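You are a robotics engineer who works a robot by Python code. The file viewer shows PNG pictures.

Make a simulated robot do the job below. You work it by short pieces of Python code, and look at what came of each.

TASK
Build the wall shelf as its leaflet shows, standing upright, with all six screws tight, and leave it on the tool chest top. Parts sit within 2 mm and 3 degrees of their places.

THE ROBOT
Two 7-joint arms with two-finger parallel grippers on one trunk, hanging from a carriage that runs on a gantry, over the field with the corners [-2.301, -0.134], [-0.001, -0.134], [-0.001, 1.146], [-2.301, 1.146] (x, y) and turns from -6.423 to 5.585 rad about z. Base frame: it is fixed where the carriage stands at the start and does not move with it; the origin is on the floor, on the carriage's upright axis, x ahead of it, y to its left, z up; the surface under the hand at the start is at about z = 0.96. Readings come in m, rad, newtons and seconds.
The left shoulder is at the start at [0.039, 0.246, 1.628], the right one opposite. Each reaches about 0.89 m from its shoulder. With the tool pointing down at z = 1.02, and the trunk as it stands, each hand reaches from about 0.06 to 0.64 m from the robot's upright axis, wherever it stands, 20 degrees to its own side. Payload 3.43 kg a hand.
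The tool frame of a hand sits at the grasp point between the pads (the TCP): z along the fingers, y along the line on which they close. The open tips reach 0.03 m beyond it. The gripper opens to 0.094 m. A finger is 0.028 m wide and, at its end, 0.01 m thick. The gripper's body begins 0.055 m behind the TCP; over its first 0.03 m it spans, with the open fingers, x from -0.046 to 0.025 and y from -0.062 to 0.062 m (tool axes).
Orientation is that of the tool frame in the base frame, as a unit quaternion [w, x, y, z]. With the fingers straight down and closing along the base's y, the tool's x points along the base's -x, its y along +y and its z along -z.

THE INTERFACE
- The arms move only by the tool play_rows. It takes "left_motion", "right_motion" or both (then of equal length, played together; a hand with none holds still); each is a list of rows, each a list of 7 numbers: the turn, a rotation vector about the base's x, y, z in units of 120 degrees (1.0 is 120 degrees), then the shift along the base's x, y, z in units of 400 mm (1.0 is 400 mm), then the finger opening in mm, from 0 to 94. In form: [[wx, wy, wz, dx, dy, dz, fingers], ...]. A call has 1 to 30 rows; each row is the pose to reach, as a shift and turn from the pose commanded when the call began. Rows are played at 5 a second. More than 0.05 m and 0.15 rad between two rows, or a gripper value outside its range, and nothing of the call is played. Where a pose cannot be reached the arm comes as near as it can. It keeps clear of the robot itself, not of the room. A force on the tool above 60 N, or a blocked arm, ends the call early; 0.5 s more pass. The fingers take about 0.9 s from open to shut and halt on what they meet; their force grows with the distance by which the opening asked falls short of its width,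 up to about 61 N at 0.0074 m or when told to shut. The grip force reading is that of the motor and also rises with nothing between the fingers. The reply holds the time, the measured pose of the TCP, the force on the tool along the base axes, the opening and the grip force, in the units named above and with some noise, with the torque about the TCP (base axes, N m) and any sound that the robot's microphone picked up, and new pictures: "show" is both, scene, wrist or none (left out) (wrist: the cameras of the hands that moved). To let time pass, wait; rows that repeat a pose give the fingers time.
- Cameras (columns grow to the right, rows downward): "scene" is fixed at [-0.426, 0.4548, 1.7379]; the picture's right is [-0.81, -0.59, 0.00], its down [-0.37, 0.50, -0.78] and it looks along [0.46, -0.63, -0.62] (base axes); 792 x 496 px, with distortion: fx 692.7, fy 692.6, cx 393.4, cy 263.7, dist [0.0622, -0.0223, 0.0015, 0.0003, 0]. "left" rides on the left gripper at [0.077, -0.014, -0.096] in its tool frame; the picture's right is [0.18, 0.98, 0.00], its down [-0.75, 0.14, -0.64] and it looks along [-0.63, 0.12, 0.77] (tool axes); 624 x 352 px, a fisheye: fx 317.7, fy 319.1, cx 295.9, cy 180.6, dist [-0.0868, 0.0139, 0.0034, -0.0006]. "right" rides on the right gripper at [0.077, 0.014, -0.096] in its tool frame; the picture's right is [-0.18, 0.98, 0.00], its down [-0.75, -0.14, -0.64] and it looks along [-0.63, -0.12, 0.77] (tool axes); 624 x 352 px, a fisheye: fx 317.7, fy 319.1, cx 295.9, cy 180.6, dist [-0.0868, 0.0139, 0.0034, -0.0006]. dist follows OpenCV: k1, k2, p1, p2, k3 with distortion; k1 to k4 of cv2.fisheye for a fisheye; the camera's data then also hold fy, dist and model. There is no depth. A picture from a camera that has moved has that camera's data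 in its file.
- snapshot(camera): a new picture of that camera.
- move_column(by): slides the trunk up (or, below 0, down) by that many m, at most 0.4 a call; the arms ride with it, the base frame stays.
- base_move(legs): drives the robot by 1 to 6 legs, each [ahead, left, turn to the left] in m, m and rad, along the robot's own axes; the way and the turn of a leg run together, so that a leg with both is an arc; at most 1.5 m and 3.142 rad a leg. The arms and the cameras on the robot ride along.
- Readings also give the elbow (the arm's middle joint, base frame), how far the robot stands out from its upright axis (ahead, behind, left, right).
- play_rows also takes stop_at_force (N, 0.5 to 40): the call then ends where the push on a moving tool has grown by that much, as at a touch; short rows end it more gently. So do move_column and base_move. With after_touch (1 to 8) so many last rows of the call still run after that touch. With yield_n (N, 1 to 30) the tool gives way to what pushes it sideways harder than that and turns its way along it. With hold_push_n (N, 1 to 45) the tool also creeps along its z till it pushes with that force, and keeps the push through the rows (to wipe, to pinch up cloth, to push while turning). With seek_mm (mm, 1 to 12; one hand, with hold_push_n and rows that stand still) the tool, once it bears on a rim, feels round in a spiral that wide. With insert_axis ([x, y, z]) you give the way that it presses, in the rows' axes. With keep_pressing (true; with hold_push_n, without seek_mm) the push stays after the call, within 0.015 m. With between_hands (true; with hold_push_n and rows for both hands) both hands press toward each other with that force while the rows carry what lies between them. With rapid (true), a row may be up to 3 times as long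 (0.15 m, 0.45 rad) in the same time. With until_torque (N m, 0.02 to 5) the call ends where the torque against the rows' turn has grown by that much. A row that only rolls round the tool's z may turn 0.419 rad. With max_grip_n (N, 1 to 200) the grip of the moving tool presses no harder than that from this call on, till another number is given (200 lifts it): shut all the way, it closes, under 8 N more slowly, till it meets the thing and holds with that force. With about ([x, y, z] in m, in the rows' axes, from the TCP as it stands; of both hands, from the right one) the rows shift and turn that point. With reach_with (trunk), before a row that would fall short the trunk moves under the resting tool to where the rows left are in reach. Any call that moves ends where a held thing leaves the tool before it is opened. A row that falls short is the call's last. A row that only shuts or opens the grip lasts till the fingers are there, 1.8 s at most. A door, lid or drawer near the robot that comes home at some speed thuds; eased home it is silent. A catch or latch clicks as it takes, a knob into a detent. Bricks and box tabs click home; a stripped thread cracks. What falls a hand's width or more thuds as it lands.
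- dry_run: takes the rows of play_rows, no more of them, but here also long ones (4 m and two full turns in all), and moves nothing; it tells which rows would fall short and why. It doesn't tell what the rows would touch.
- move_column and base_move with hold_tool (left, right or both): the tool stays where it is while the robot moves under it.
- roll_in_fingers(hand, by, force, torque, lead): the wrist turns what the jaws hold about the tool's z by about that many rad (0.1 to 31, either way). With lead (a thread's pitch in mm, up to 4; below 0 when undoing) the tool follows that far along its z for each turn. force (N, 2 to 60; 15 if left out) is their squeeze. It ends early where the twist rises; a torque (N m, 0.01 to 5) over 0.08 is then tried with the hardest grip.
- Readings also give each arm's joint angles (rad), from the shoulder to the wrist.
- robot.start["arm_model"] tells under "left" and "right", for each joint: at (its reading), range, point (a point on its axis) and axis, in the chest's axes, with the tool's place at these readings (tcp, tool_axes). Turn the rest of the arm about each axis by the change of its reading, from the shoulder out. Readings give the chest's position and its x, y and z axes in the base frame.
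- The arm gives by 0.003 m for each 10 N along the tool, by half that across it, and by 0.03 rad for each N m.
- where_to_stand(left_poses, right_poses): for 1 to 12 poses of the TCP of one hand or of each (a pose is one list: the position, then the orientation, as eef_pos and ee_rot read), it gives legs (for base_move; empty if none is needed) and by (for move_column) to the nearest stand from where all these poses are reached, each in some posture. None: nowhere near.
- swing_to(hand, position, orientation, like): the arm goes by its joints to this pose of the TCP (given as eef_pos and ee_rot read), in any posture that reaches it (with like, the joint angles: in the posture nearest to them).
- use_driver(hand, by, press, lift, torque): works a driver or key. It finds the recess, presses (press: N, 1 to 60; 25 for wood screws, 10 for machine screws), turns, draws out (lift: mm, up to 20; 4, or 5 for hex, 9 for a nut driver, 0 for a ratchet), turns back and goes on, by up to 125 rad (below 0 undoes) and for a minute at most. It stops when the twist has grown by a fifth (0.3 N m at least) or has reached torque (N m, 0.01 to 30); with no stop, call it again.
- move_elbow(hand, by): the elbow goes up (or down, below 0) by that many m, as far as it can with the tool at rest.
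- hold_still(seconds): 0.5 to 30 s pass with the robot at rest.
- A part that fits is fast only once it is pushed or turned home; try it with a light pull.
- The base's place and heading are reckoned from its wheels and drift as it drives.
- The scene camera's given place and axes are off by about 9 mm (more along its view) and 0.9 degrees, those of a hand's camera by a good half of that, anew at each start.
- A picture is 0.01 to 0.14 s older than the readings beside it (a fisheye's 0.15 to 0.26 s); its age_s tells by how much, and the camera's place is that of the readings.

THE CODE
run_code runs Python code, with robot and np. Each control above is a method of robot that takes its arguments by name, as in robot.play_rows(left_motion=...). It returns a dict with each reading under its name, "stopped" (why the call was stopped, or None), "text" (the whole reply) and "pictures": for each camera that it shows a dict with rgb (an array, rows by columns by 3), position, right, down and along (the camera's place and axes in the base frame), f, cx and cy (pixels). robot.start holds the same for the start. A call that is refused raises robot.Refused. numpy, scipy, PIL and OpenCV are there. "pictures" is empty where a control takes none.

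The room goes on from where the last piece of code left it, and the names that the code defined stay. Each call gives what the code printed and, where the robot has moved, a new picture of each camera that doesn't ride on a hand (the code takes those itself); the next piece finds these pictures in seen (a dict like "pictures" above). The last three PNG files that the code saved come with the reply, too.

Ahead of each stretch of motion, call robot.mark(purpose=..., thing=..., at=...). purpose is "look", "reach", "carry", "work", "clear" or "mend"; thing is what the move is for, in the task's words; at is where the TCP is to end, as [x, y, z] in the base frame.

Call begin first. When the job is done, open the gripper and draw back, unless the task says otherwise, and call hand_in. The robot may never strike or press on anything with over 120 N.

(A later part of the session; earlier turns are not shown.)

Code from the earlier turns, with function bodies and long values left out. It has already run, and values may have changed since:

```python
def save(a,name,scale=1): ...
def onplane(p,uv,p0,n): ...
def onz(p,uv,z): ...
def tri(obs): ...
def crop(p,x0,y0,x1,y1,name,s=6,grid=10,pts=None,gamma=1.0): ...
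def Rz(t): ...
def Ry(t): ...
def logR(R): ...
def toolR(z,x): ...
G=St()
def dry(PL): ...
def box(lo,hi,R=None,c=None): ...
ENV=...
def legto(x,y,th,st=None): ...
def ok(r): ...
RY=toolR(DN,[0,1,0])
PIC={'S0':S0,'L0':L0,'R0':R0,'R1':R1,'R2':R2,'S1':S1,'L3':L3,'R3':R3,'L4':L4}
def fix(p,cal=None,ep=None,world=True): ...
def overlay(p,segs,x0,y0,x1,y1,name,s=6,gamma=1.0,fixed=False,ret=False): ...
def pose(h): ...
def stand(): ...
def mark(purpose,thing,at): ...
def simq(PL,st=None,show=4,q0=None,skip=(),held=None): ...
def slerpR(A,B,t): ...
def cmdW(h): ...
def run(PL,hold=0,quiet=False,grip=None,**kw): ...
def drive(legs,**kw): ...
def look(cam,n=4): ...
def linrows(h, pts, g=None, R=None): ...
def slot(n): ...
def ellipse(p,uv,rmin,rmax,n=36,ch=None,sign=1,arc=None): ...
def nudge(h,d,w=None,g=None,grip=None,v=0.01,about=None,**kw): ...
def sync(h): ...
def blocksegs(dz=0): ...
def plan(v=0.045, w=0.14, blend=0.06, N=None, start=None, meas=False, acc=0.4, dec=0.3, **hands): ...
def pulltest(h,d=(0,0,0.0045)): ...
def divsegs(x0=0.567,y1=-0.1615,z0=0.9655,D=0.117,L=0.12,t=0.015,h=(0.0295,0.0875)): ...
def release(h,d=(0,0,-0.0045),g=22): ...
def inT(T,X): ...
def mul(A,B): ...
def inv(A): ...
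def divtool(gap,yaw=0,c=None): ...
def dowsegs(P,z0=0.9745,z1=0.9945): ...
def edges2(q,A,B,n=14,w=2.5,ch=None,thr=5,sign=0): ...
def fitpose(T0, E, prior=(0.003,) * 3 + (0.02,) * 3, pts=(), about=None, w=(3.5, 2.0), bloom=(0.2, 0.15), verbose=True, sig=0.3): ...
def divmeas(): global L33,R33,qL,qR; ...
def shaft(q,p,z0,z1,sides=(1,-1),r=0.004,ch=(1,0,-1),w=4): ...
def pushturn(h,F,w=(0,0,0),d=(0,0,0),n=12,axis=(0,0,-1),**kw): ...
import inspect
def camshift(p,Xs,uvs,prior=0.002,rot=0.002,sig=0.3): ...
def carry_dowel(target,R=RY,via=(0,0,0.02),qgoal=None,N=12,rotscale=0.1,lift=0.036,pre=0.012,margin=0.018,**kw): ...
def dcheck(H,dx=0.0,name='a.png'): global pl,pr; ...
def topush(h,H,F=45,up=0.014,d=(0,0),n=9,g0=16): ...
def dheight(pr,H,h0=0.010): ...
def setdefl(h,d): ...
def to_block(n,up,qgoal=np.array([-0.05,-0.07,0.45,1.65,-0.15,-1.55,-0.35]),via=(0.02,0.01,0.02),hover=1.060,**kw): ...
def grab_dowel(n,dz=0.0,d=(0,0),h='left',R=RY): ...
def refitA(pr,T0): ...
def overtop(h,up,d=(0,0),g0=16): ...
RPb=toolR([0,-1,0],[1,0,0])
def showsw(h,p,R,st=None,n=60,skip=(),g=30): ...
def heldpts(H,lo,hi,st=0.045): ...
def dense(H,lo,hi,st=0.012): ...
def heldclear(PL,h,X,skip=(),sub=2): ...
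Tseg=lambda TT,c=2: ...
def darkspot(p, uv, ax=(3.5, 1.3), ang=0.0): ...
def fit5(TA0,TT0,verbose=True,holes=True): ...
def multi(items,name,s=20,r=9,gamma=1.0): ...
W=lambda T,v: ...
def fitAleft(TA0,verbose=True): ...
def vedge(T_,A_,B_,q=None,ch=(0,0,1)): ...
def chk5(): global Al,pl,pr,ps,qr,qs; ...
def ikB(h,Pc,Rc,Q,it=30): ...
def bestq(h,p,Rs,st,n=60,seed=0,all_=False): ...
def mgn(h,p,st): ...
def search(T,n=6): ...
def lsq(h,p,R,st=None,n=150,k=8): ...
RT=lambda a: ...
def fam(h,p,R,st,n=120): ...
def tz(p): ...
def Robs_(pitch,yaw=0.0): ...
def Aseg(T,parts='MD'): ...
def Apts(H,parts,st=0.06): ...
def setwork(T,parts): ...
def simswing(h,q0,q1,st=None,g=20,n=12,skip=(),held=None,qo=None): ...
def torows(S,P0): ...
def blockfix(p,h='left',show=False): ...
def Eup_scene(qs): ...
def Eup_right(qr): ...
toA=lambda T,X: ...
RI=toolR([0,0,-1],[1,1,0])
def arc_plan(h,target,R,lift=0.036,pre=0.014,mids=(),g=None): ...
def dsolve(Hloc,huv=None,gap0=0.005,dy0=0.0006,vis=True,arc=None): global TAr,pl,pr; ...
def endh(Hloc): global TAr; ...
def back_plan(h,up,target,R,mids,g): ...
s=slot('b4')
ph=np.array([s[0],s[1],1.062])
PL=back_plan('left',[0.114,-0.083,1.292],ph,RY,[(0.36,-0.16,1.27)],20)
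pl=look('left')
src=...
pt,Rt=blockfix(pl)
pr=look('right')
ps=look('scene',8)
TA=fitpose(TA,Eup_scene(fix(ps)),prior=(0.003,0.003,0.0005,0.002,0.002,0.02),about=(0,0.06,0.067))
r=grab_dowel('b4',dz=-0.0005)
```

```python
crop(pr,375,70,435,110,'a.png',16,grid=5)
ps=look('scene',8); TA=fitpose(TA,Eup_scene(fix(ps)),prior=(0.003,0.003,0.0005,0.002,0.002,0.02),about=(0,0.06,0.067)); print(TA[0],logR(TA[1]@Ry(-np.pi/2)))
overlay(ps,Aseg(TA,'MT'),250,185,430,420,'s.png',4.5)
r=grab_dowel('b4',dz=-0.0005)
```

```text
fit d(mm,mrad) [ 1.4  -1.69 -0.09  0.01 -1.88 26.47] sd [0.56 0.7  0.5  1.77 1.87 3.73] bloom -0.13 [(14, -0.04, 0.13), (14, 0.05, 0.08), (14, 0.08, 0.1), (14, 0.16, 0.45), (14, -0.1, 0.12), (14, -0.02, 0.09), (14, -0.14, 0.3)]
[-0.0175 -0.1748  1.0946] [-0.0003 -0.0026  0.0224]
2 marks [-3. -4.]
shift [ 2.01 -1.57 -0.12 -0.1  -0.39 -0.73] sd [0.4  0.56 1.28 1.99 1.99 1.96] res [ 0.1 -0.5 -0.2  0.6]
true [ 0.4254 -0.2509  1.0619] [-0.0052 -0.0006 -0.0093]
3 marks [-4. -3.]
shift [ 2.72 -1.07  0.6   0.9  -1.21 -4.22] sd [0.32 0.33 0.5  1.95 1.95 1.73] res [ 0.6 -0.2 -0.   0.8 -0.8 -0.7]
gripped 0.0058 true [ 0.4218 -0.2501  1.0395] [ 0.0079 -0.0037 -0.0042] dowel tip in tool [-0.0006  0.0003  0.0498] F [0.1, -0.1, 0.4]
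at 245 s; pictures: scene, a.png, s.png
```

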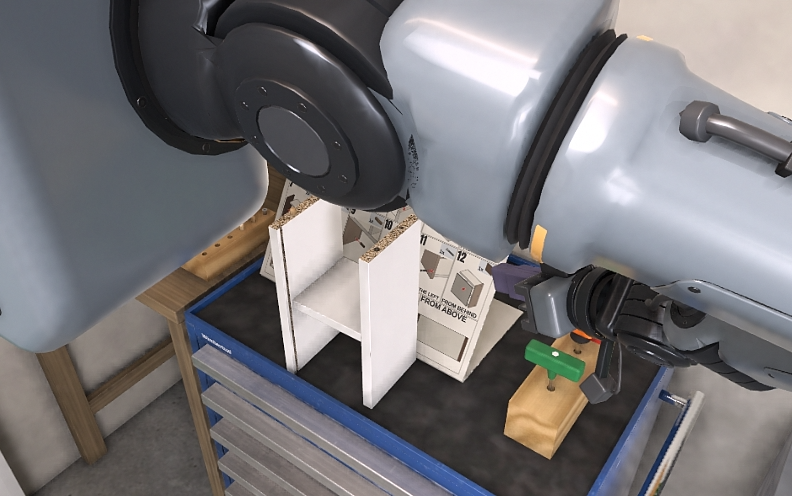

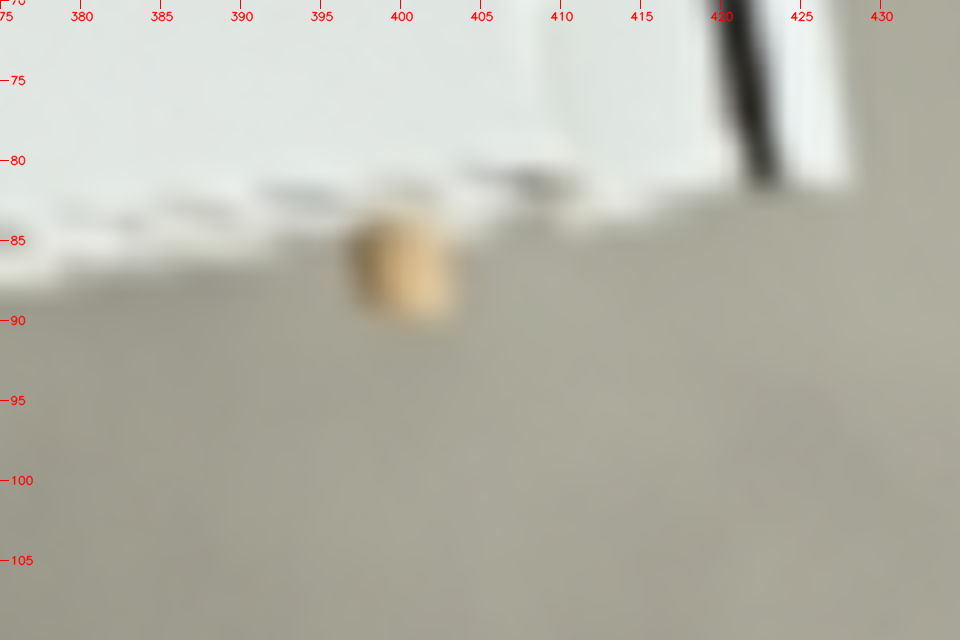

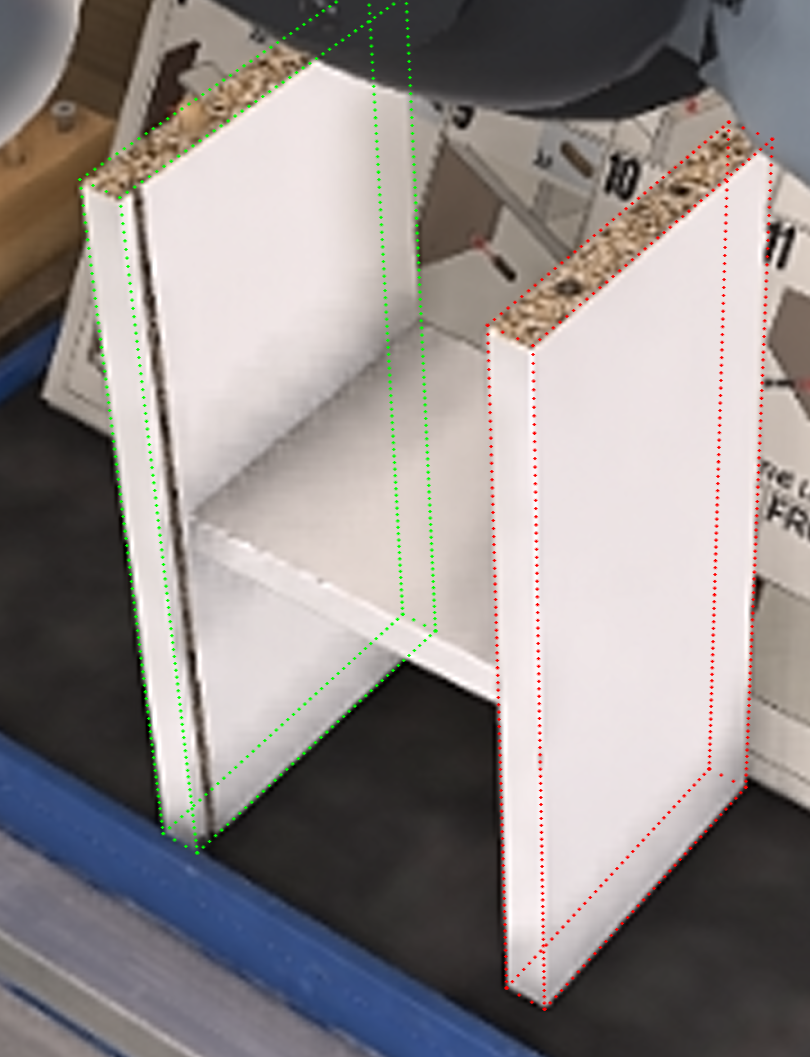

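```python
setwork(TA,'MDT'); HMd=W(TA,[-.135,0.090,0]); HTd=W(TA,[-.135,0.090,0.134]); ENV['w_d1']=box(HTd-[0.005,0.005,0.01],HTd+[0.005,0.005,0.011])
G.dw[1]=0.0003; G.held['left']=np.array([G.dw,G.dw-[0,0,0.012]]); tg=HMd+[0.003,-0.001,0.006]-RI@G.dw
PLa=arc_plan('left',tg,RI,mids=[(0.36,-0.16,1.27),(0.12,-0.09,1.325)],pre=0.016); heldclear(PLa,'left',G.held['left']); d_=dry(PLa)
assert 'every row' in d_['text']
mark('carry','dowel',tg); r=ok(run(PLa,hold=2))
TAr=(TA[0].copy(),TA[1].copy()); o=dsolve([-.135,0.090,0],None,gap0=0.007)
```

```text
0:block -24 1:block -10 2:block 13 3:block 46 4:block 84 5:leaf 100 6:leaf 117 7:leaf 137 8:leaf 159 9:w_T 121 10:w_T 82 11:w_T 49 12:w_d1 28 13:w_d1 30 14:w_M 50 15:w_M 24 16:w_M 12 17:w_M 4
18 rows; dry: every row is in reach
t 249.2 stopped: None
  > left_mean force: [-0.41, 0.55, 0.3]
  > right_mean force: [-0.16, 0.15, 0.08]
  > left joints allow a turn about the tool's z of: [5.411, -0.524]
  > stops so far: 1
  left p [-0.0224, -0.0849, 1.2838] F [-0.5, 0.7, 0.4] T [0.0, 0.0, 0.03] open 0.0058 gf 60.5 q [1.679, 0.063, -1.916, 1.868, -1.211, 0.005, 2.541] el [0.2494, -0.0985, 1.6521]
  pose left [-0.0224 -0.0845  1.2846] err [-5.8  0.6 -0.8 -0.   4.6  7.3]
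{'right n': array([-0.15, -0.99]), 'off': array([0.38, 0.57]), 'gap': np.float64(7.0)}
at 249 s; pictures: scene, a.png, r.png
```

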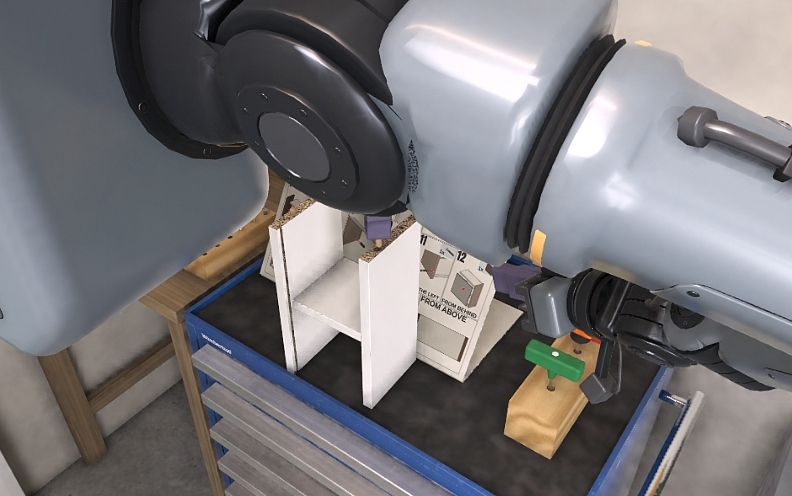

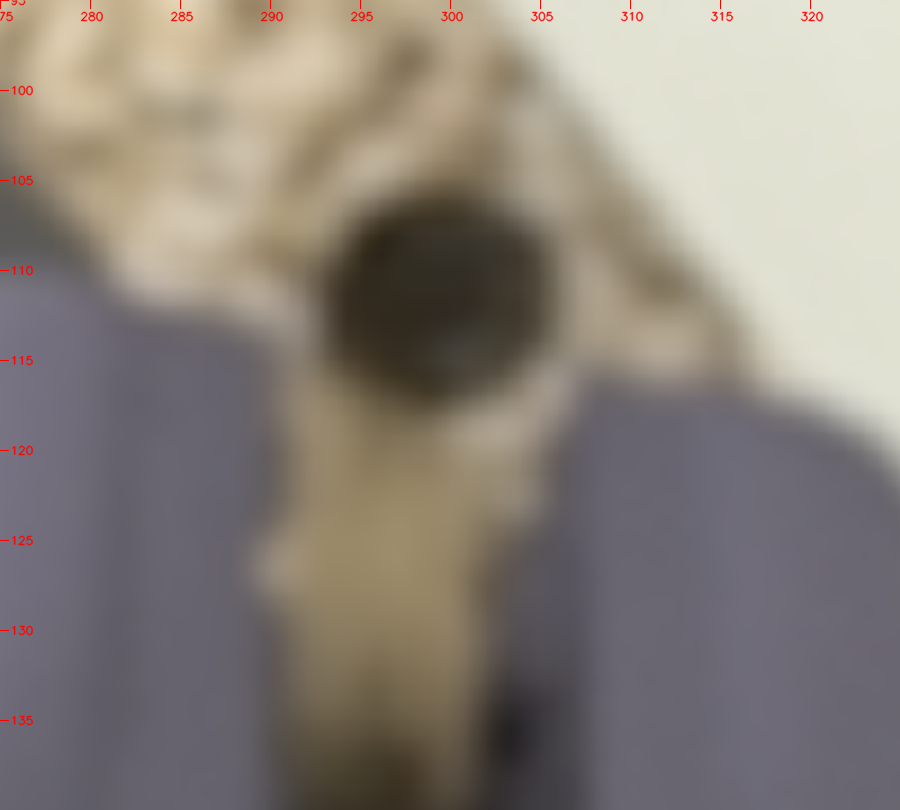

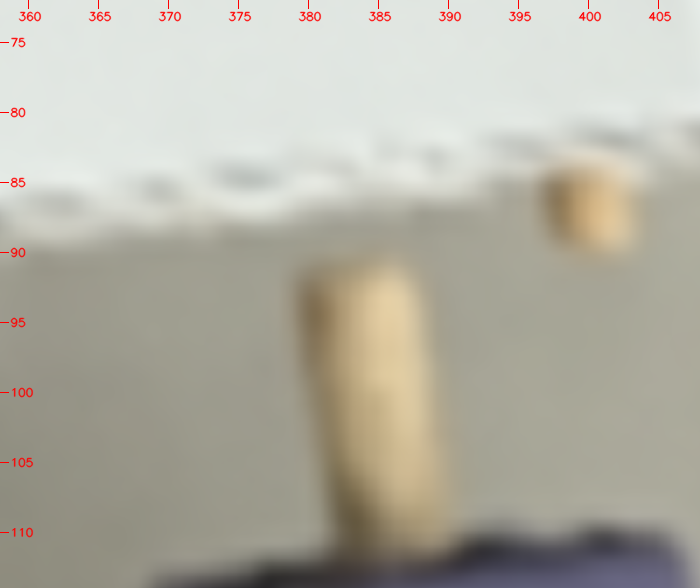

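```python
c,ax=ellipse(pl,(299.4,111.5),4,9); print(c,ax)
o=dsolve([-.135,0.090,0],c,gap0=0.007,vis=False); d=(0.7*o['move (both)']+0.3*o['move (left only)'])/1000
r=ok(nudge('left',[d[0]*0.95,d[1]*0.95,-0.0045],hold=2,quiet=True))
o=dsolve([-.135,0.090,0],None,gap0=0.003)
```

```text
[299.2686 111.607 ] (12.490408897399902, 13.510498046875)
{'right n': array([-0.15, -0.99]), 'off': array([0.33, 0.55]), 'gap': np.float64(6.9), 'hole in tool': array([ 1.9,  2.7, 56.8]), 'xd': np.float64(-1.2), 'apex v': 116.4, 'move (both)': array([ 2.96, -0.  ]), 'move (left only)': array([3.7 , 0.75])}
{'right n': array([-0.15, -0.99]), 'off': array([-2.01, -1.75]), 'gap': np.float64(2.6)}
at 250 s; pictures: scene, a.png, r.png
```

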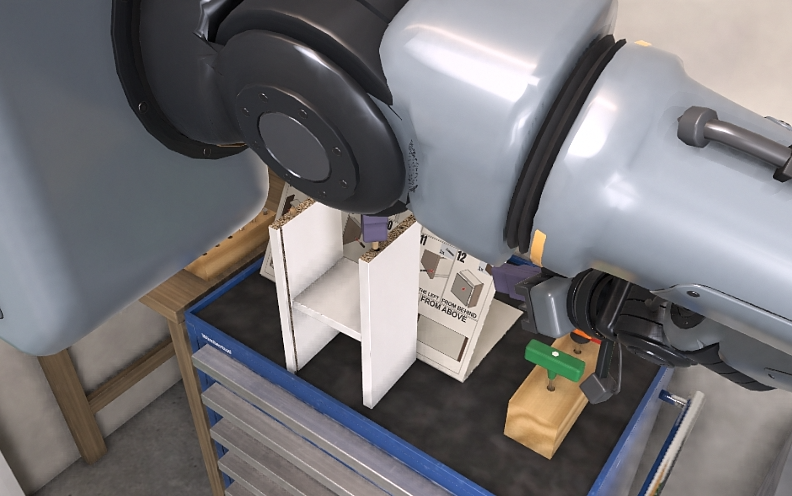

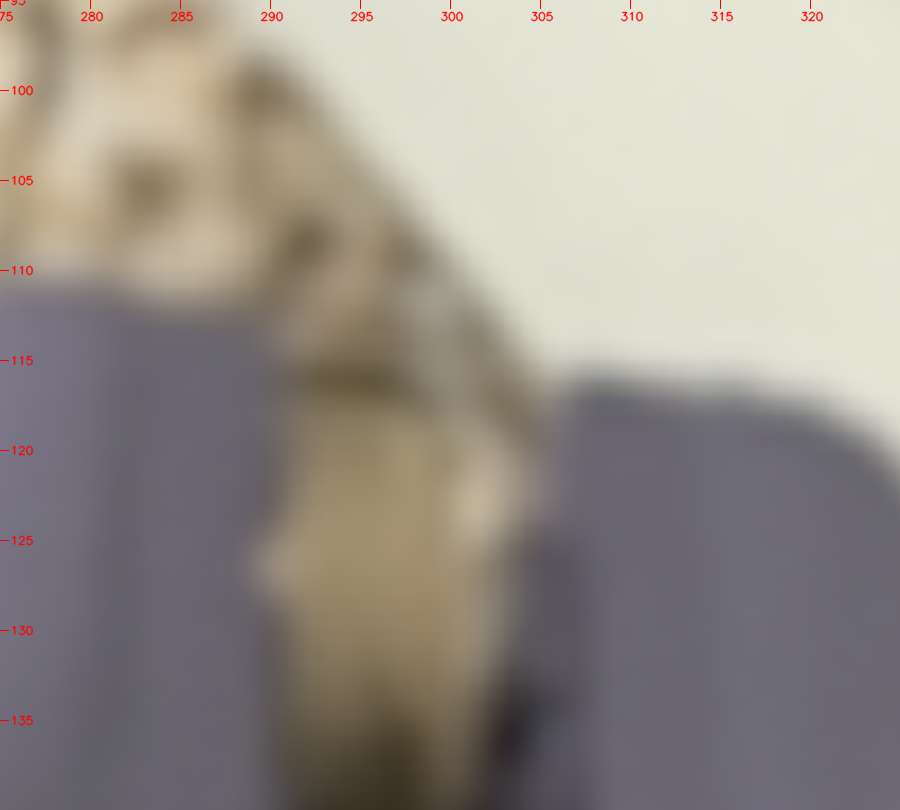

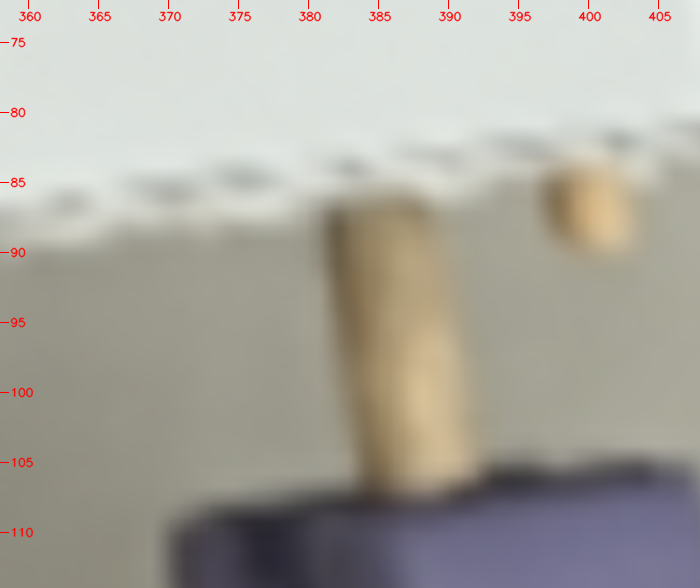

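```python
o=dsolve([-.135,0.090,0],(291.3,121.6),gap0=0.003,vis=False); d=(0.7*o['move (both)']+0.3*o['move (left only)'])/1000
r=ok(nudge('left',[d[0]*0.8,d[1]*0.8,-0.0003],hold=2,quiet=True))
o=dsolve([-.135,0.090,0],None,gap0=0.0025)
```

```text
{'right n': array([-0.15, -0.99]), 'off': array([-2.02, -1.73]), 'gap': np.float64(2.6), 'hole in tool': array([-2.9, -0.9, 52.4]), 'xd': np.float64(-2.3), 'apex v': 118.2, 'move (both)': array([-3.49, -1.37]), 'move (left only)': array([-1.47,  0.67])}
{'right n': array([-0.15, -0.99]), 'off': array([-0.55, -0.06]), 'gap': np.float64(2.5)}
at 251 s; pictures: scene, a.png, r.png
```

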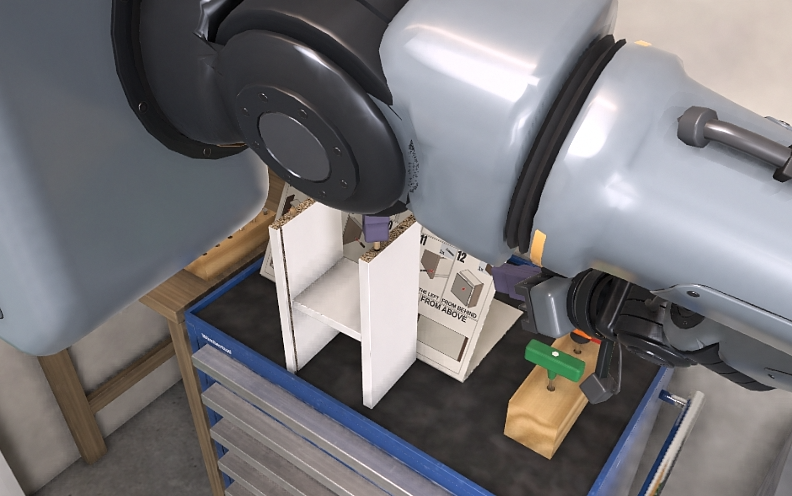

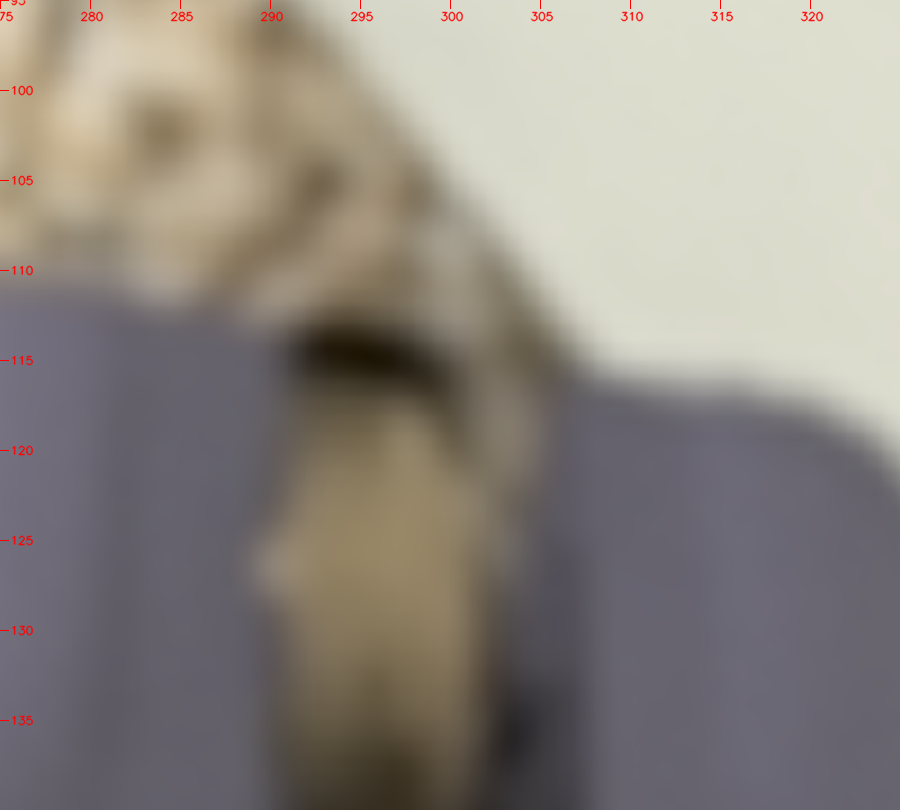

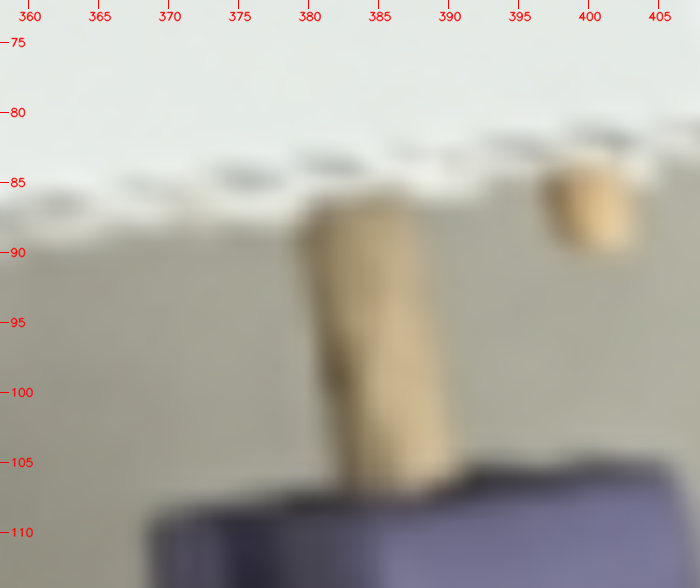

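```python
mark('work','dowel',HMd+[0,0,0.039]); p0,_=cmdW('left'); z0=pose('left')[0]
r=run(linrows('left',[(p0+[-0.0006,0,-0.001],0.001),(p0+[-0.0006,0.0005,-0.015],0.003)]),stop_at_force=13); print(pose('left')[0]-z0)
o=dsolve([-.135,0.090,0],None,gap0=0.0)
```

```text
t 252.8 stopped: stopped in row 7 (left hand): the force on the tool changed by as much as was asked; the commanded pose now lies on the row's line, as far along as the tool got
  > left joints allow a turn about the tool's z of: [5.236, -0.524]
  > stops so far: 1
  > stopped in row 7 (left hand): the force on the tool changed by as much as was asked; the commanded pose now lies on the row's line, as far along as the tool got
  left p [-0.0191, -0.0856, 1.2676] F [-0.5, 0.0, -2.3] T [-0.01, 0.01, -0.04] open 0.0058 gf 61.1 q [1.646, 0.061, -1.939, 1.85, -1.196, -0.026, 2.524] el [0.2481, -0.0994, 1.6379]
  pose left [-0.0201 -0.0847  1.268 ] err [0. 0. 0. 0. 0. 0.]
[-0.0005  0.0002 -0.0128]
{'right n': array([-0.15, -0.99]), 'off': array([-1.32,  0.77]), 'gap': np.float64(0.5)}
at 253 s; pictures: scene, a.png, r.png
```

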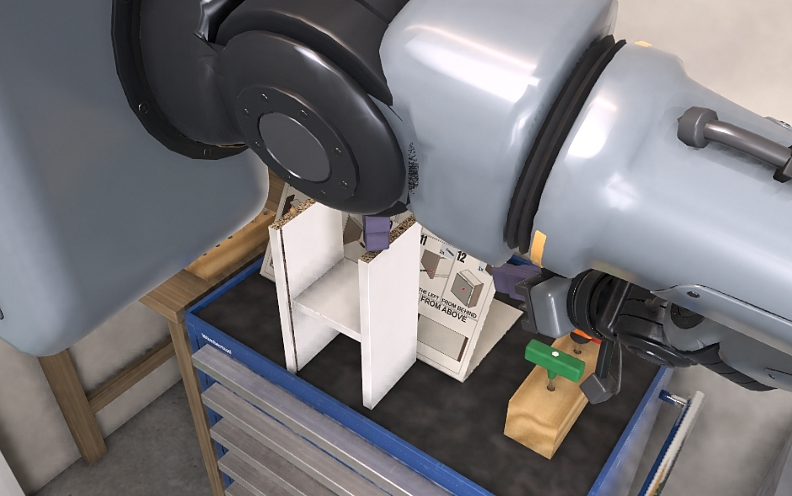

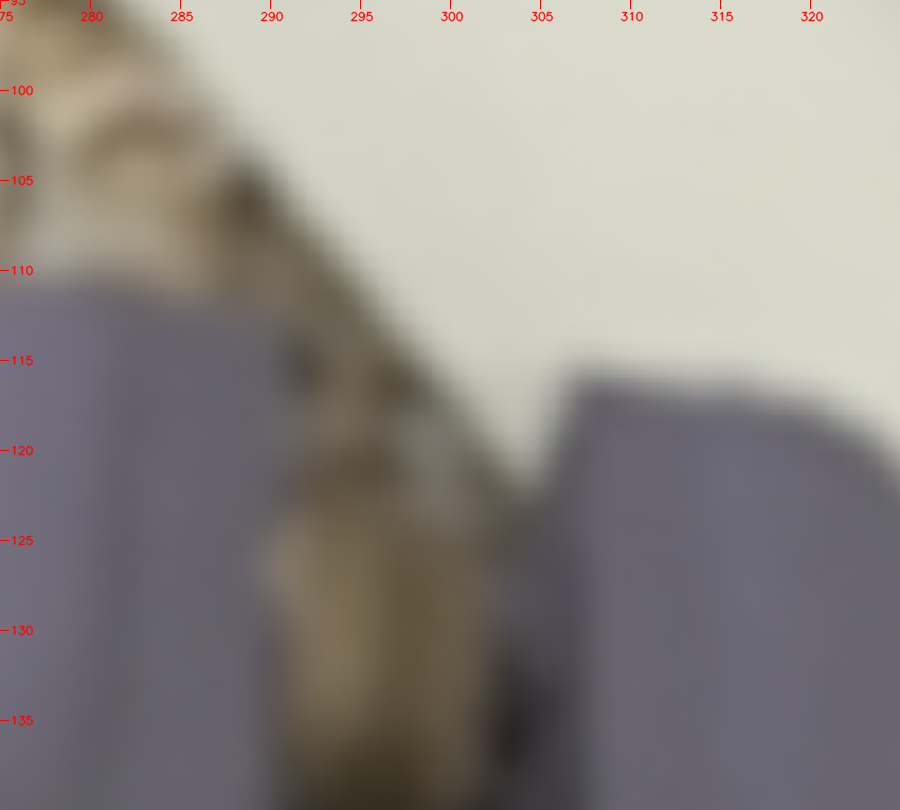

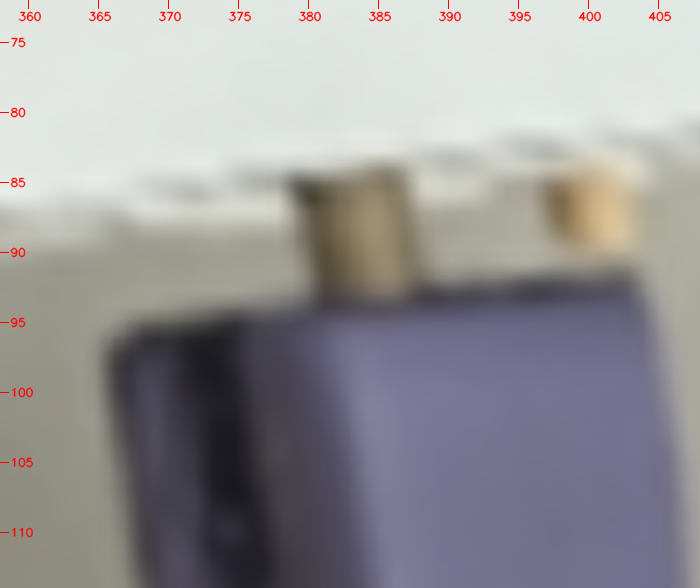

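```python
r=overtop('left',0.016); print(pose('left')[0])
p0,_=cmdW('left'); r=ok(run(linrows('left',[(p0+[0,0,-0.005],0.005),(p0+[0,0.005,-0.0365],0.0055)]),hold=2))
pr=look('right'); crop(pr,360,70,415,115,'a.png',14,grid=5)
```

```text
[-0.0214 -0.0843  1.2851]
t 257.0 stopped: None
  > left_mean force: [2.72, 0.72, 45.94]
  > right_mean force: [0.2, -0.25, 0.26]
  > left joints allow a turn about the tool's z of: [5.934, -0.524]
  > stops so far: 1
  left p [-0.0222, -0.0847, 1.2675] F [2.6, -0.2, 46.3] T [0.03, -0.19, 0.0] open 0.0 gf 46.8 q [1.635, 0.056, -1.93, 1.85, -1.206, -0.04, 2.529] el [0.2424, -0.1011, 1.6367]
  pose left [-0.0223 -0.0839  1.2672] err [-2.2 -4.2 19.7 -6.7  0.4 -1.1]
at 257 s; pictures: scene, a.png
```

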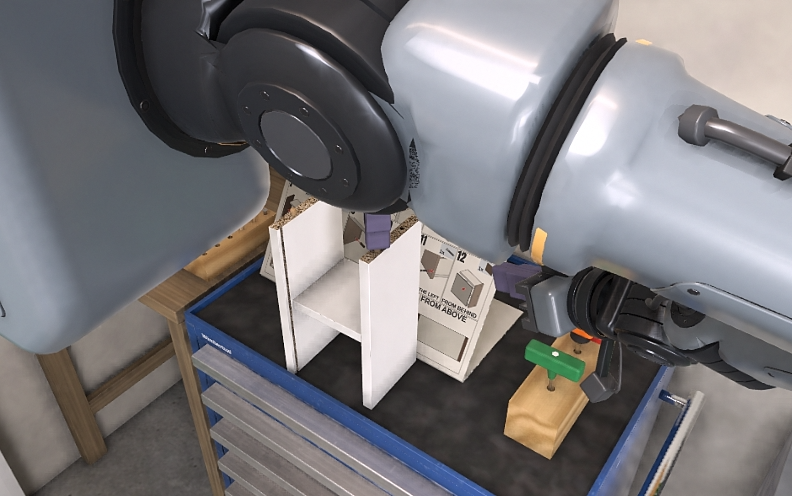

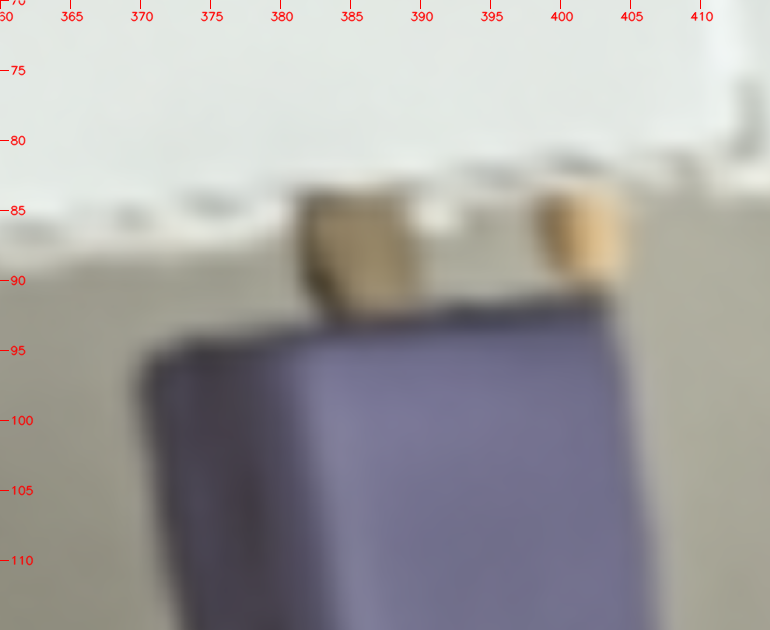

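```python
q40=fix(PIC['L40']); q41=fix(PIC['L41'])
for nm,a,b in[('dowel',(372,64.5),(416.3,132.0)),('screw',(357.3,42.5),(386,81.0))]:
    print(nm,tri([(q40,a),(q41,b)]),onplane(q40,[a],[0.6763,0,0],[1,0,0]),onplane(q41,[b],[0.6763,0,0],[1,0,0]))
for q in(q40,q41):
    for x in(0.676,0.691):
        m=edges2(q,[x,-0.26,1.0955],[x,-0.21,1.0955],n=8,w=5,thr=2); print(x,onz(q,[k[1] for k in m],1.0955)[:,0].round(4))
S2=(-0.005,0.155,stand()[2],1.628)
print('pick'); lsq('left',[0.6838,-0.256,1.063],RY,S2,k=5); print('lift'); lsq('left',[0.6838,-0.256,1.135],RY,S2,k=5)
print('place'); lsq('left',[-0.05,-0.075,1.26],RPb,k=6)
for pit in(55,70,90): print('press',pit); lsq('right',np.array([0.046,-0.083,1.277]),Robs_(pit,-10) if pit<90 else toolR([0,0,-1],[-1,0,0]),k=3)
```

```text
dowel (array([ 0.6766, -0.2263,  1.0535]), [array([-0.2,  0.1]), array([ 0.3, -0.2])]) [[ 0.6763 -0.2258  1.0548]] [[ 0.6763 -0.2263  1.0538]]
screw (array([ 0.6763, -0.2257,  0.9974]), [array([ 0.1, -0.1]), array([-0.2,  0.1])]) [[ 0.6763 -0.2258  0.9973]] [[ 0.6763 -0.2255  0.9977]]
0.676 [0.6739 0.6738 0.6738 0.6739 0.6739 0.6739 0.6738 0.6739]
0.691 [0.6908 0.6908 0.6909 0.6908 0.6908 0.6909 0.6908 0.6909]
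0.676 [0.6736 0.6757 0.6756 0.6755 0.6758 0.6755 0.6757 0.6757]
0.691 [0.6881 0.6905 0.6905 0.6906 0.6906 0.6905 0.6906 0.6905]
pick
    [ 0.55  0.51  0.68  0.52  0.02 -1.25 -0.88] mg 0.48 cg 0.123 el [ 0.43 -0.04  1.4 ]
    [ 0.54  0.58  0.58  0.45 -0.32 -1.2  -0.53] mg 0.42 cg 0.117 el [ 0.45 -0.03  1.41]
    [ 0.66  0.49  0.76  0.41  0.39 -1.17 -1.27] mg 0.38 cg 0.142 el [ 0.43 -0.06  1.41]
    [ 1.01  0.75 -2.35  0.32 -0.5   0.76  1.76] mg 0.22 cg 0.164 el [ 0.47 -0.08  1.47]
    [ 0.73  0.71  0.28  0.1  -0.53 -0.97 -0.29] mg 0.07 cg 0.130 el [ 0.48 -0.06  1.46]
lift
    [ 0.47  0.61  0.65  0.71 -0.84 -1.4  -0.06] mg 0.61 cg 0.098 el [ 0.46 -0.01  1.4 ]
    [ 0.61  0.43  0.68  0.74  0.77 -1.43 -1.58] mg 0.58 cg 0.143 el [ 0.41 -0.06  1.4 ]
    [ 1.21  0.99 -2.    0.66 -0.92  0.41  1.39] mg 0.55 cg 0.181 el [ 0.52 -0.06  1.54]
    [ 0.44  0.5   0.74  0.85 -0.47 -1.5  -0.44] mg 0.51 cg 0.093 el [ 0.43 -0.01  1.38]
    [ 0.48  0.43  0.69  0.89  0.27 -1.52 -1.1 ] mg 0.49 cg 0.115 el [ 0.41 -0.03  1.37]
place
    [-0.04  0.05 -1.42  1.66  1.38  0.02 -1.6 ] mg 0.08 cg 0.176 el [0.23 0.24 1.29]
press 55
    [ 0.99  0.55 -1.37  2.1  -1.03 -0.49  1.41] mg 0.42 cg 0.180 el [-0.39 -0.04  1.46]
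    [ 1.31  0.55 -1.74  2.12 -0.77 -0.4   1.53] mg 0.40 cg 0.183 el [-0.39 -0.08  1.54]
    [ 1.66  0.42 -2.14  2.13 -0.44 -0.33  1.68] mg 0.38 cg 0.185 el [-0.35 -0.11  1.64]
press 70
    [ 1.52  0.32 -1.85  2.03 -0.99 -0.27  1.83] mg 0.48 cg 0.186 el [-0.32 -0.11  1.6 ]
    [ 1.2   0.36 -1.49  2.   -1.31 -0.41  1.72] mg 0.16 cg 0.182 el [-0.33 -0.09  1.51]
    [ 0.05 -0.08 -0.73  2.07  0.55 -1.91 -1.13] mg 0.09 cg 0.090 el [-0.2   0.18  1.29]
press 90
    [ 1.77 -0.01 -2.03  1.85 -1.08  0.06  1.87] mg 0.39 cg 0.182 el [-0.21 -0.11  1.68]
    [ 1.47  0.08 -1.73  1.8  -1.43 -0.13  1.75] mg 0.03 cg 0.175 el [-0.23 -0.12  1.59]
at 257 s; pictures: none, as the robot has not moved
```

```python
for a in(12,20,28):
    print('a',a); print(' place'); lsq('left',[-0.05,-0.068,1.255],Rz(-np.radians(a))@RPb,k=4)
    print(' pick'); lsq('left',[0.6835,-0.256,1.072],RT(a),S2,k=4)
print(RT(20).round(2),(Rz(-np.radians(20))@RPb).round(2))
```

```text
a 12
 place
    [-0.09  0.21 -1.36  1.79  1.12  0.03 -1.59] mg 0.35 cg 0.184 el [0.28 0.26 1.29]
 pick
    [ 0.49  0.36  0.98  0.79  0.14 -1.25 -1.19] mg 0.76 cg 0.135 el [ 0.39 -0.03  1.36]
    [ 0.42  0.41  0.92  0.79 -0.22 -1.24 -0.81] mg 0.75 cg 0.121 el [ 0.41 -0.01  1.36]
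    [ 0.39  0.51  0.8   0.7  -0.56 -1.15 -0.42] mg 0.67 cg 0.119 el [0.43 0.   1.37]
    [ 0.63  0.35  1.09  0.7   0.56 -1.15 -1.66] mg 0.67 cg 0.158 el [ 0.39 -0.06  1.39]
a 20
 place
    [-0.2   0.27 -1.18  1.88  0.81  0.07 -1.62] mg 0.63 cg 0.184 el [0.3  0.29 1.29]
    [ 0.1   0.33 -1.54  1.84  1.15 -0.07 -1.48] mg 0.32 cg 0.183 el [0.32 0.21 1.3 ]
 pick
    [ 0.88  1.13 -1.76  0.84 -0.38  0.32  1.5 ] mg 0.80 cg 0.181 el [0.54 0.01 1.51]
    [ 0.39  0.38  1.05  0.83 -0.39 -1.17 -0.76] mg 0.78 cg 0.124 el [ 0.4  -0.    1.35]
    [ 0.7   1.11 -1.37  0.79 -0.55  0.25  1.29] mg 0.76 cg 0.183 el [0.54 0.02 1.5 ]
    [ 0.72  0.32  1.38  0.75  0.66 -1.05 -2.01] mg 0.72 cg 0.174 el [ 0.39 -0.08  1.4 ]
a 28
 place
    [-0.    0.41 -1.36  1.91  0.85 -0.02 -1.47] mg 0.60 cg 0.183 el [0.35 0.24 1.3 ]
    [-0.29  0.3  -1.    1.94  0.5   0.08 -1.63] mg 0.57 cg 0.184 el [0.31 0.32 1.3 ]
    [ 0.29  0.41 -1.73  1.87  1.16 -0.15 -1.35] mg 0.31 cg 0.181 el [0.35 0.15 1.31]
 pick
    [ 0.77  1.18 -1.68  0.91 -0.18  0.3   1.53] mg 0.87 cg 0.181 el [0.55 0.03 1.51]
    [ 0.54  1.16 -1.25  0.88 -0.36  0.26  1.32] mg 0.85 cg 0.183 el [0.55 0.04 1.49]
    [ 0.38  1.12 -0.89  0.85 -0.51  0.19  1.12] mg 0.81 cg 0.185 el [0.54 0.05 1.48]
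    [ 0.36  0.38  1.14  0.82 -0.6  -1.06 -0.66] mg 0.78 cg 0.129 el [0.4  0.01 1.35]
[[ 0.    1.    0.  ]
 [ 0.94  0.   -0.34]
 [-0.34  0.   -0.94]] [[ 0.94  0.   -0.34]
 [-0.34  0.   -0.94]
 [ 0.    1.    0.  ]]
at 257 s; pictures: none, as the robot has not moved
```

```python
Rg=RT(20); pgL=np.array([0.6833,-0.264,1.0685]); hov=pgL-0.092*Rg[:,2]; dS=np.array([0,0.11,0]); print(hov)
ENV['w_d2']=box(HMd-[0.005,0.005,0.01],HMd+[0.005,0.005,0.011])
p0,R0_=cmdW('left'); pts=[np.array([-0.021,-0.084,1.295]),np.array([0.14,-0.09,1.315]),np.array([0.50,-0.11,1.24]),hov+dS]; L=np.r_[0,np.cumsum(np.linalg.norm(np.diff(pts,axis=0),axis=1))]; L/=L[-1]
pR,RR=cmdW('right')
PL=plan(left=[(pts[0],R0_,0,0.01)]+[(p,slerpR(R0_,Rg,t),g,0.08) for p,t,g in zip(pts[1:],L[1:],(0,34,34))],start={'left':(p0+[0,0,-0.002],R0_,0)})
S=[(p0+[0,0,-0.002],R0_,0)]+PL['left'][1]; n=len(S)
PL={'left':((p0,R0_,0),S),'right':((pR,RR,0),[(pR+np.array([-0.032,0,0])*np.clip((i-3)/6,0,1),RR,0) for i in range(n)])}
simq(PL,show=4); dry(PL)
```

```text
[ 0.6833 -0.2325  1.155 ]
left
  3 [ 0.021 -0.086  1.3  ] e0.000 mg0.23 [ 1.7   0.2  -1.9   2.   -1.24 -0.03  2.57] el[ 0.29 -0.1   1.66] w_d2 0.033 oth0.16 cg0.184 
  7 [ 0.198 -0.093  1.302] e0.000 mg0.25 [ 1.77  0.78 -2.02  2.27 -1.19 -0.19  2.42] el[ 0.47 -0.01  1.66] w_T 0.068 oth0.34 cg0.189 
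  11 [ 0.373 -0.103  1.266] e0.000 mg0.36 [ 1.77  1.32 -2.14  2.15 -1.05 -0.27  1.92] el[0.57 0.14 1.63] leaf 0.193 oth0.38 cg0.187 
  15 [ 0.545 -0.113  1.218] e0.000 mg0.36 [ 1.71  1.53 -2.21  1.76 -0.8  -0.1   1.55] el[0.58 0.21 1.61] rack 0.134 oth0.38 cg0.184 
  19 [ 0.676 -0.122  1.158] e0.000 mg0.25 [ 1.5   1.38 -2.31  1.25 -0.43  0.22  1.58] el[0.57 0.16 1.6 ] rack 0.027 oth0.38 cg0.181 
  20 [ 0.683 -0.123  1.155] e0.000 mg0.25 [ 1.48  1.36 -2.31  1.22 -0.41  0.25  1.59] el[0.57 0.16 1.6 ] rack 0.024 oth0.38 cg0.181 
right
  3 [-0.203 -0.093  1.265] e0.000 mg0.38 [ 0.28  1.42 -1.07  2.13 -0.12  0.3   0.77] el[-0.58  0.17  1.55] driver 0.135 oth0.16 cg0.188 
  7 [-0.224 -0.093  1.265] e0.000 mg0.41 [ 0.27  1.46 -1.07  2.11 -0.1   0.36  0.77] el[-0.58  0.17  1.57] driver 0.134 oth0.34 cg0.189 
  11 [-0.235 -0.093  1.265] e0.000 mg0.42 [ 0.27  1.48 -1.07  2.09 -0.09  0.39  0.78] el[-0.58  0.18  1.57] driver 0.134 oth0.38 cg0.189 
  15 [-0.235 -0.093  1.265] e0.000 mg0.42 [ 0.27  1.48 -1.07  2.09 -0.09  0.39  0.78] el[-0.58  0.18  1.57] driver 0.134 oth0.38 cg0.189 
  19 [-0.235 -0.093  1.265] e0.000 mg0.42 [ 0.27  1.48 -1.07  2.09 -0.09  0.39  0.78] el[-0.58  0.18  1.57] driver 0.134 oth0.38 cg0.189 
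  20 [-0.235 -0.093  1.265] e0.000 mg0.42 [ 0.27  1.48 -1.07  2.09 -0.09  0.39  0.78] el[-0.58  0.18  1.57] driver 0.134 oth0.38 cg0.189 
21 rows; dry: every row is in reach
at 257 s; pictures: scene
```

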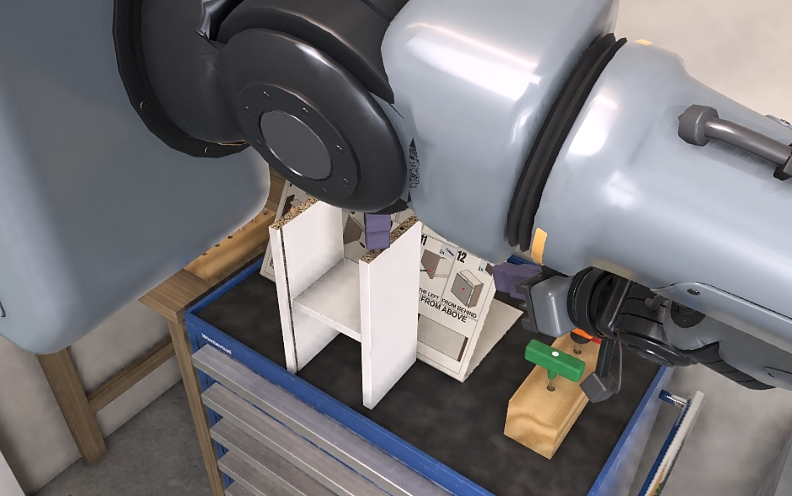

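```python
import inspect
np.set_printoptions(precision=4,suppress=True,linewidth=160)
print(stand(), G.grip, {h:G.held[h] is not None for h in G.held})
for h in PL:
    P0,S=PL[h]; print(h,len(S),P0[0],P0[2]); 
    for i in list(range(0,len(S),3))+[len(S)-1]: print('  ',i,S[i][0],round(S[i][2],1))
print(pgL,hov,Rg); print(RPb); print(RY); print({k:(v[0].round(3),v[2].round(3)) for k,v in ENV.items()})
print(cmdW('left')[0],pose('left')[0])
```

```text
(np.float64(-0.005249399575822317), np.float64(0.26834265665006884), np.float64(-1.5331964148738384), 1.625) {'left': np.float64(0.0), 'right': np.float64(0.0)} {'left': False, 'right': False}
left 21 [-0.0201 -0.0797  1.2475] 0
   0 [-0.0201 -0.0797  1.2455] 0
   3 [ 0.0208 -0.0856  1.3002] 0.0
   6 [ 0.1542 -0.091   1.3075] 2.6
   9 [ 0.2859 -0.0981  1.2846] 13.8
   12 [ 0.4169 -0.1054  1.2573] 26.2
   15 [ 0.5447 -0.1131  1.2185] 33.7
   18 [ 0.6568 -0.1207  1.1673] 34.0
   20 [ 0.6833 -0.1225  1.155 ] 34.0
right 21 [-0.2027 -0.0932  1.2648] 0
   0 [-0.2027 -0.0932  1.2648] 0
   3 [-0.2027 -0.0932  1.2648] 0
   6 [-0.2187 -0.0932  1.2648] 0
   9 [-0.2347 -0.0932  1.2648] 0
   12 [-0.2347 -0.0932  1.2648] 0
   15 [-0.2347 -0.0932  1.2648] 0
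   18 [-0.2347 -0.0932  1.2648] 0
   20 [-0.2347 -0.0932  1.2648] 0
[ 0.6833 -0.264   1.0685] [ 0.6833 -0.2325  1.155 ] [[ 0.      1.      0.    ]
 [ 0.9397  0.     -0.342 ]
 [-0.342   0.     -0.9397]]
[[ 1. -0.  0.]
 [ 0.  0. -1.]
 [ 0.  1.  0.]]
[[ 0.  1.  0.]
 [ 1. -0.  0.]
 [ 0.  0. -1.]]
{'chest': (array([ 0.001, -0.258,  0.48 ]), array([0.338, 0.23 , 0.48 ])), 'rimF': (array([ 0.001, -0.032,  0.935]), array([0.338, 0.004, 0.035])), 'rimL': (array([ 0.335, -0.258,  0.935]), array([0.004, 0.23 , 0.035])), 'handles': (array([ 0.001, -0.014,  0.466]), array([0.291, 0.016, 0.466])), 'table': (array([ 0.651, -0.26 ,  0.931]), array([0.299, 0.23 , 0.031])), 'wall': (array([ 0.  , -0.75,  1.5 ]), array([2.  , 0.25, 1.5 ])), 'leaf': (array([ 0.104, -0.254,  1.094]), array([0.211, 0.002, 0.15 ])), 'rack': (array([ 0.738, -0.221,  0.999]), array([0.064, 0.151, 0.099])), 'back': (array([ 0.822, -0.21 ,  1.07 ]), array([0.008, 0.135, 0.17 ])), 'block': (array([ 0.424, -0.205,  0.96 ]), array([0.046, 0.091, 0.06 ])), 'dblock': (array([-0.225, -0.225,  0.965]), array([0.037, 0.105, 0.065])), 'driver': (array([-0.23 , -0.262,  1.04 ]), array([0.03 , 0.027, 0.14 ])), 'key': (array([-0.225, -0.18 ,  1.   ]), array([0.045, 0.02 , 0.1  ])), 'comb': (array([ 0.668, -0.22 ,  0.952]), array([0.172, 0.05 , 0.052])), 'w_M': (array([-0.019, -0.116,  1.095]), array([0.137, 0.061, 0.01 ])), 'w_D': (array([ 0.048, -0.115,  1.095]), array([0.01 , 0.061, 0.062])), 'w_T': (array([ 0.115, -0.107,  1.095]), array([0.137, 0.067, 0.009])), 'w_d1': (array([ 0.114, -0.082,  1.23 ]), array([0.005, 0.005, 0.01 ])), 'w_d2': (array([-0.02 , -0.085,  1.23 ]), array([0.005, 0.005, 0.01 ]))}
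[-0.0201 -0.0797  1.2475] [-0.0223 -0.0839  1.2672]
at 257 s; pictures: none, as the robot has not moved
```

```python
mark('reach','left side',pgL)
ok(run(PL))
s=stand(); drive([legto(s[0],0.158,s[2])])
pl=look('left'); ps=look('scene'); pr=look('right')
print(pose('left'),pose('right')[0])
save(pl['rgb'],'l.png',2); save(ps['rgb'],'s.png',1.5)
```

```text
t 261.6 stopped: None
  > left joints allow a turn about the tool's z of: [4.538, -1.571]
  > right joints allow a turn about the tool's z of: [2.094, -3.665]
  > stops so far: 1
  left p [0.6835, -0.1208, 1.1571] F [0.0, -0.7, 0.1] T [0.04, -0.03, 0.02] open 0.0341 gf 0.1 q [1.349, 1.374, -2.131, 1.204, -0.459, 0.236, 1.541] el [0.5703, 0.165, 1.5894]
  right p [-0.2339, -0.095, 1.2643] F [0.6, -0.2, -0.4] T [0.02, 0.02, 0.02] open 0.0001 gf 45.1 q [0.264, 1.47, -1.07, 2.084, -0.094, 0.389, 0.771] el [-0.5827, 0.1744, 1.5722]
  pose left [ 0.684  -0.1222  1.1575] err [ 0.7  0.4  2.6 -0.3 -1.7 -1. ]
  pose right [-0.2344 -0.0931  1.2645] err [ 0.3  0.  -0.3  0.1  0.4 -0.5]
t 263.0 stopped: None
  > stops so far: 1
  left p [0.6861, -0.2293, 1.1559] F [0.0, -0.3, 0.4] T [0.0, -0.01, 0.02] open 0.0341 gf 0.0 q [1.349, 1.374, -2.131, 1.206, -0.459, 0.234, 1.541] el [0.5707, 0.0546, 1.5903]
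  right p [-0.2327, -0.2072, 1.2635] F [0.0, -0.2, 0.8] T [0.04, 0.01, -0.01] open 0.0001 gf 45.1 q [0.264, 1.47, -1.07, 2.084, -0.094, 0.389, 0.771] el [-0.5809, 0.062, 1.5693]
stand [-0.0057  0.158  -1.5299  1.6266]
(array([ 0.6851, -0.2317,  1.1566]), array([[-0.0019,  1.    ,  0.0023],
       [ 0.94  ,  0.0026, -0.341 ],
       [-0.341 ,  0.0015, -0.94  ]])) [-0.2335 -0.2053  1.264 ]
at 263 s; pictures: scene, l.png, s.png
```

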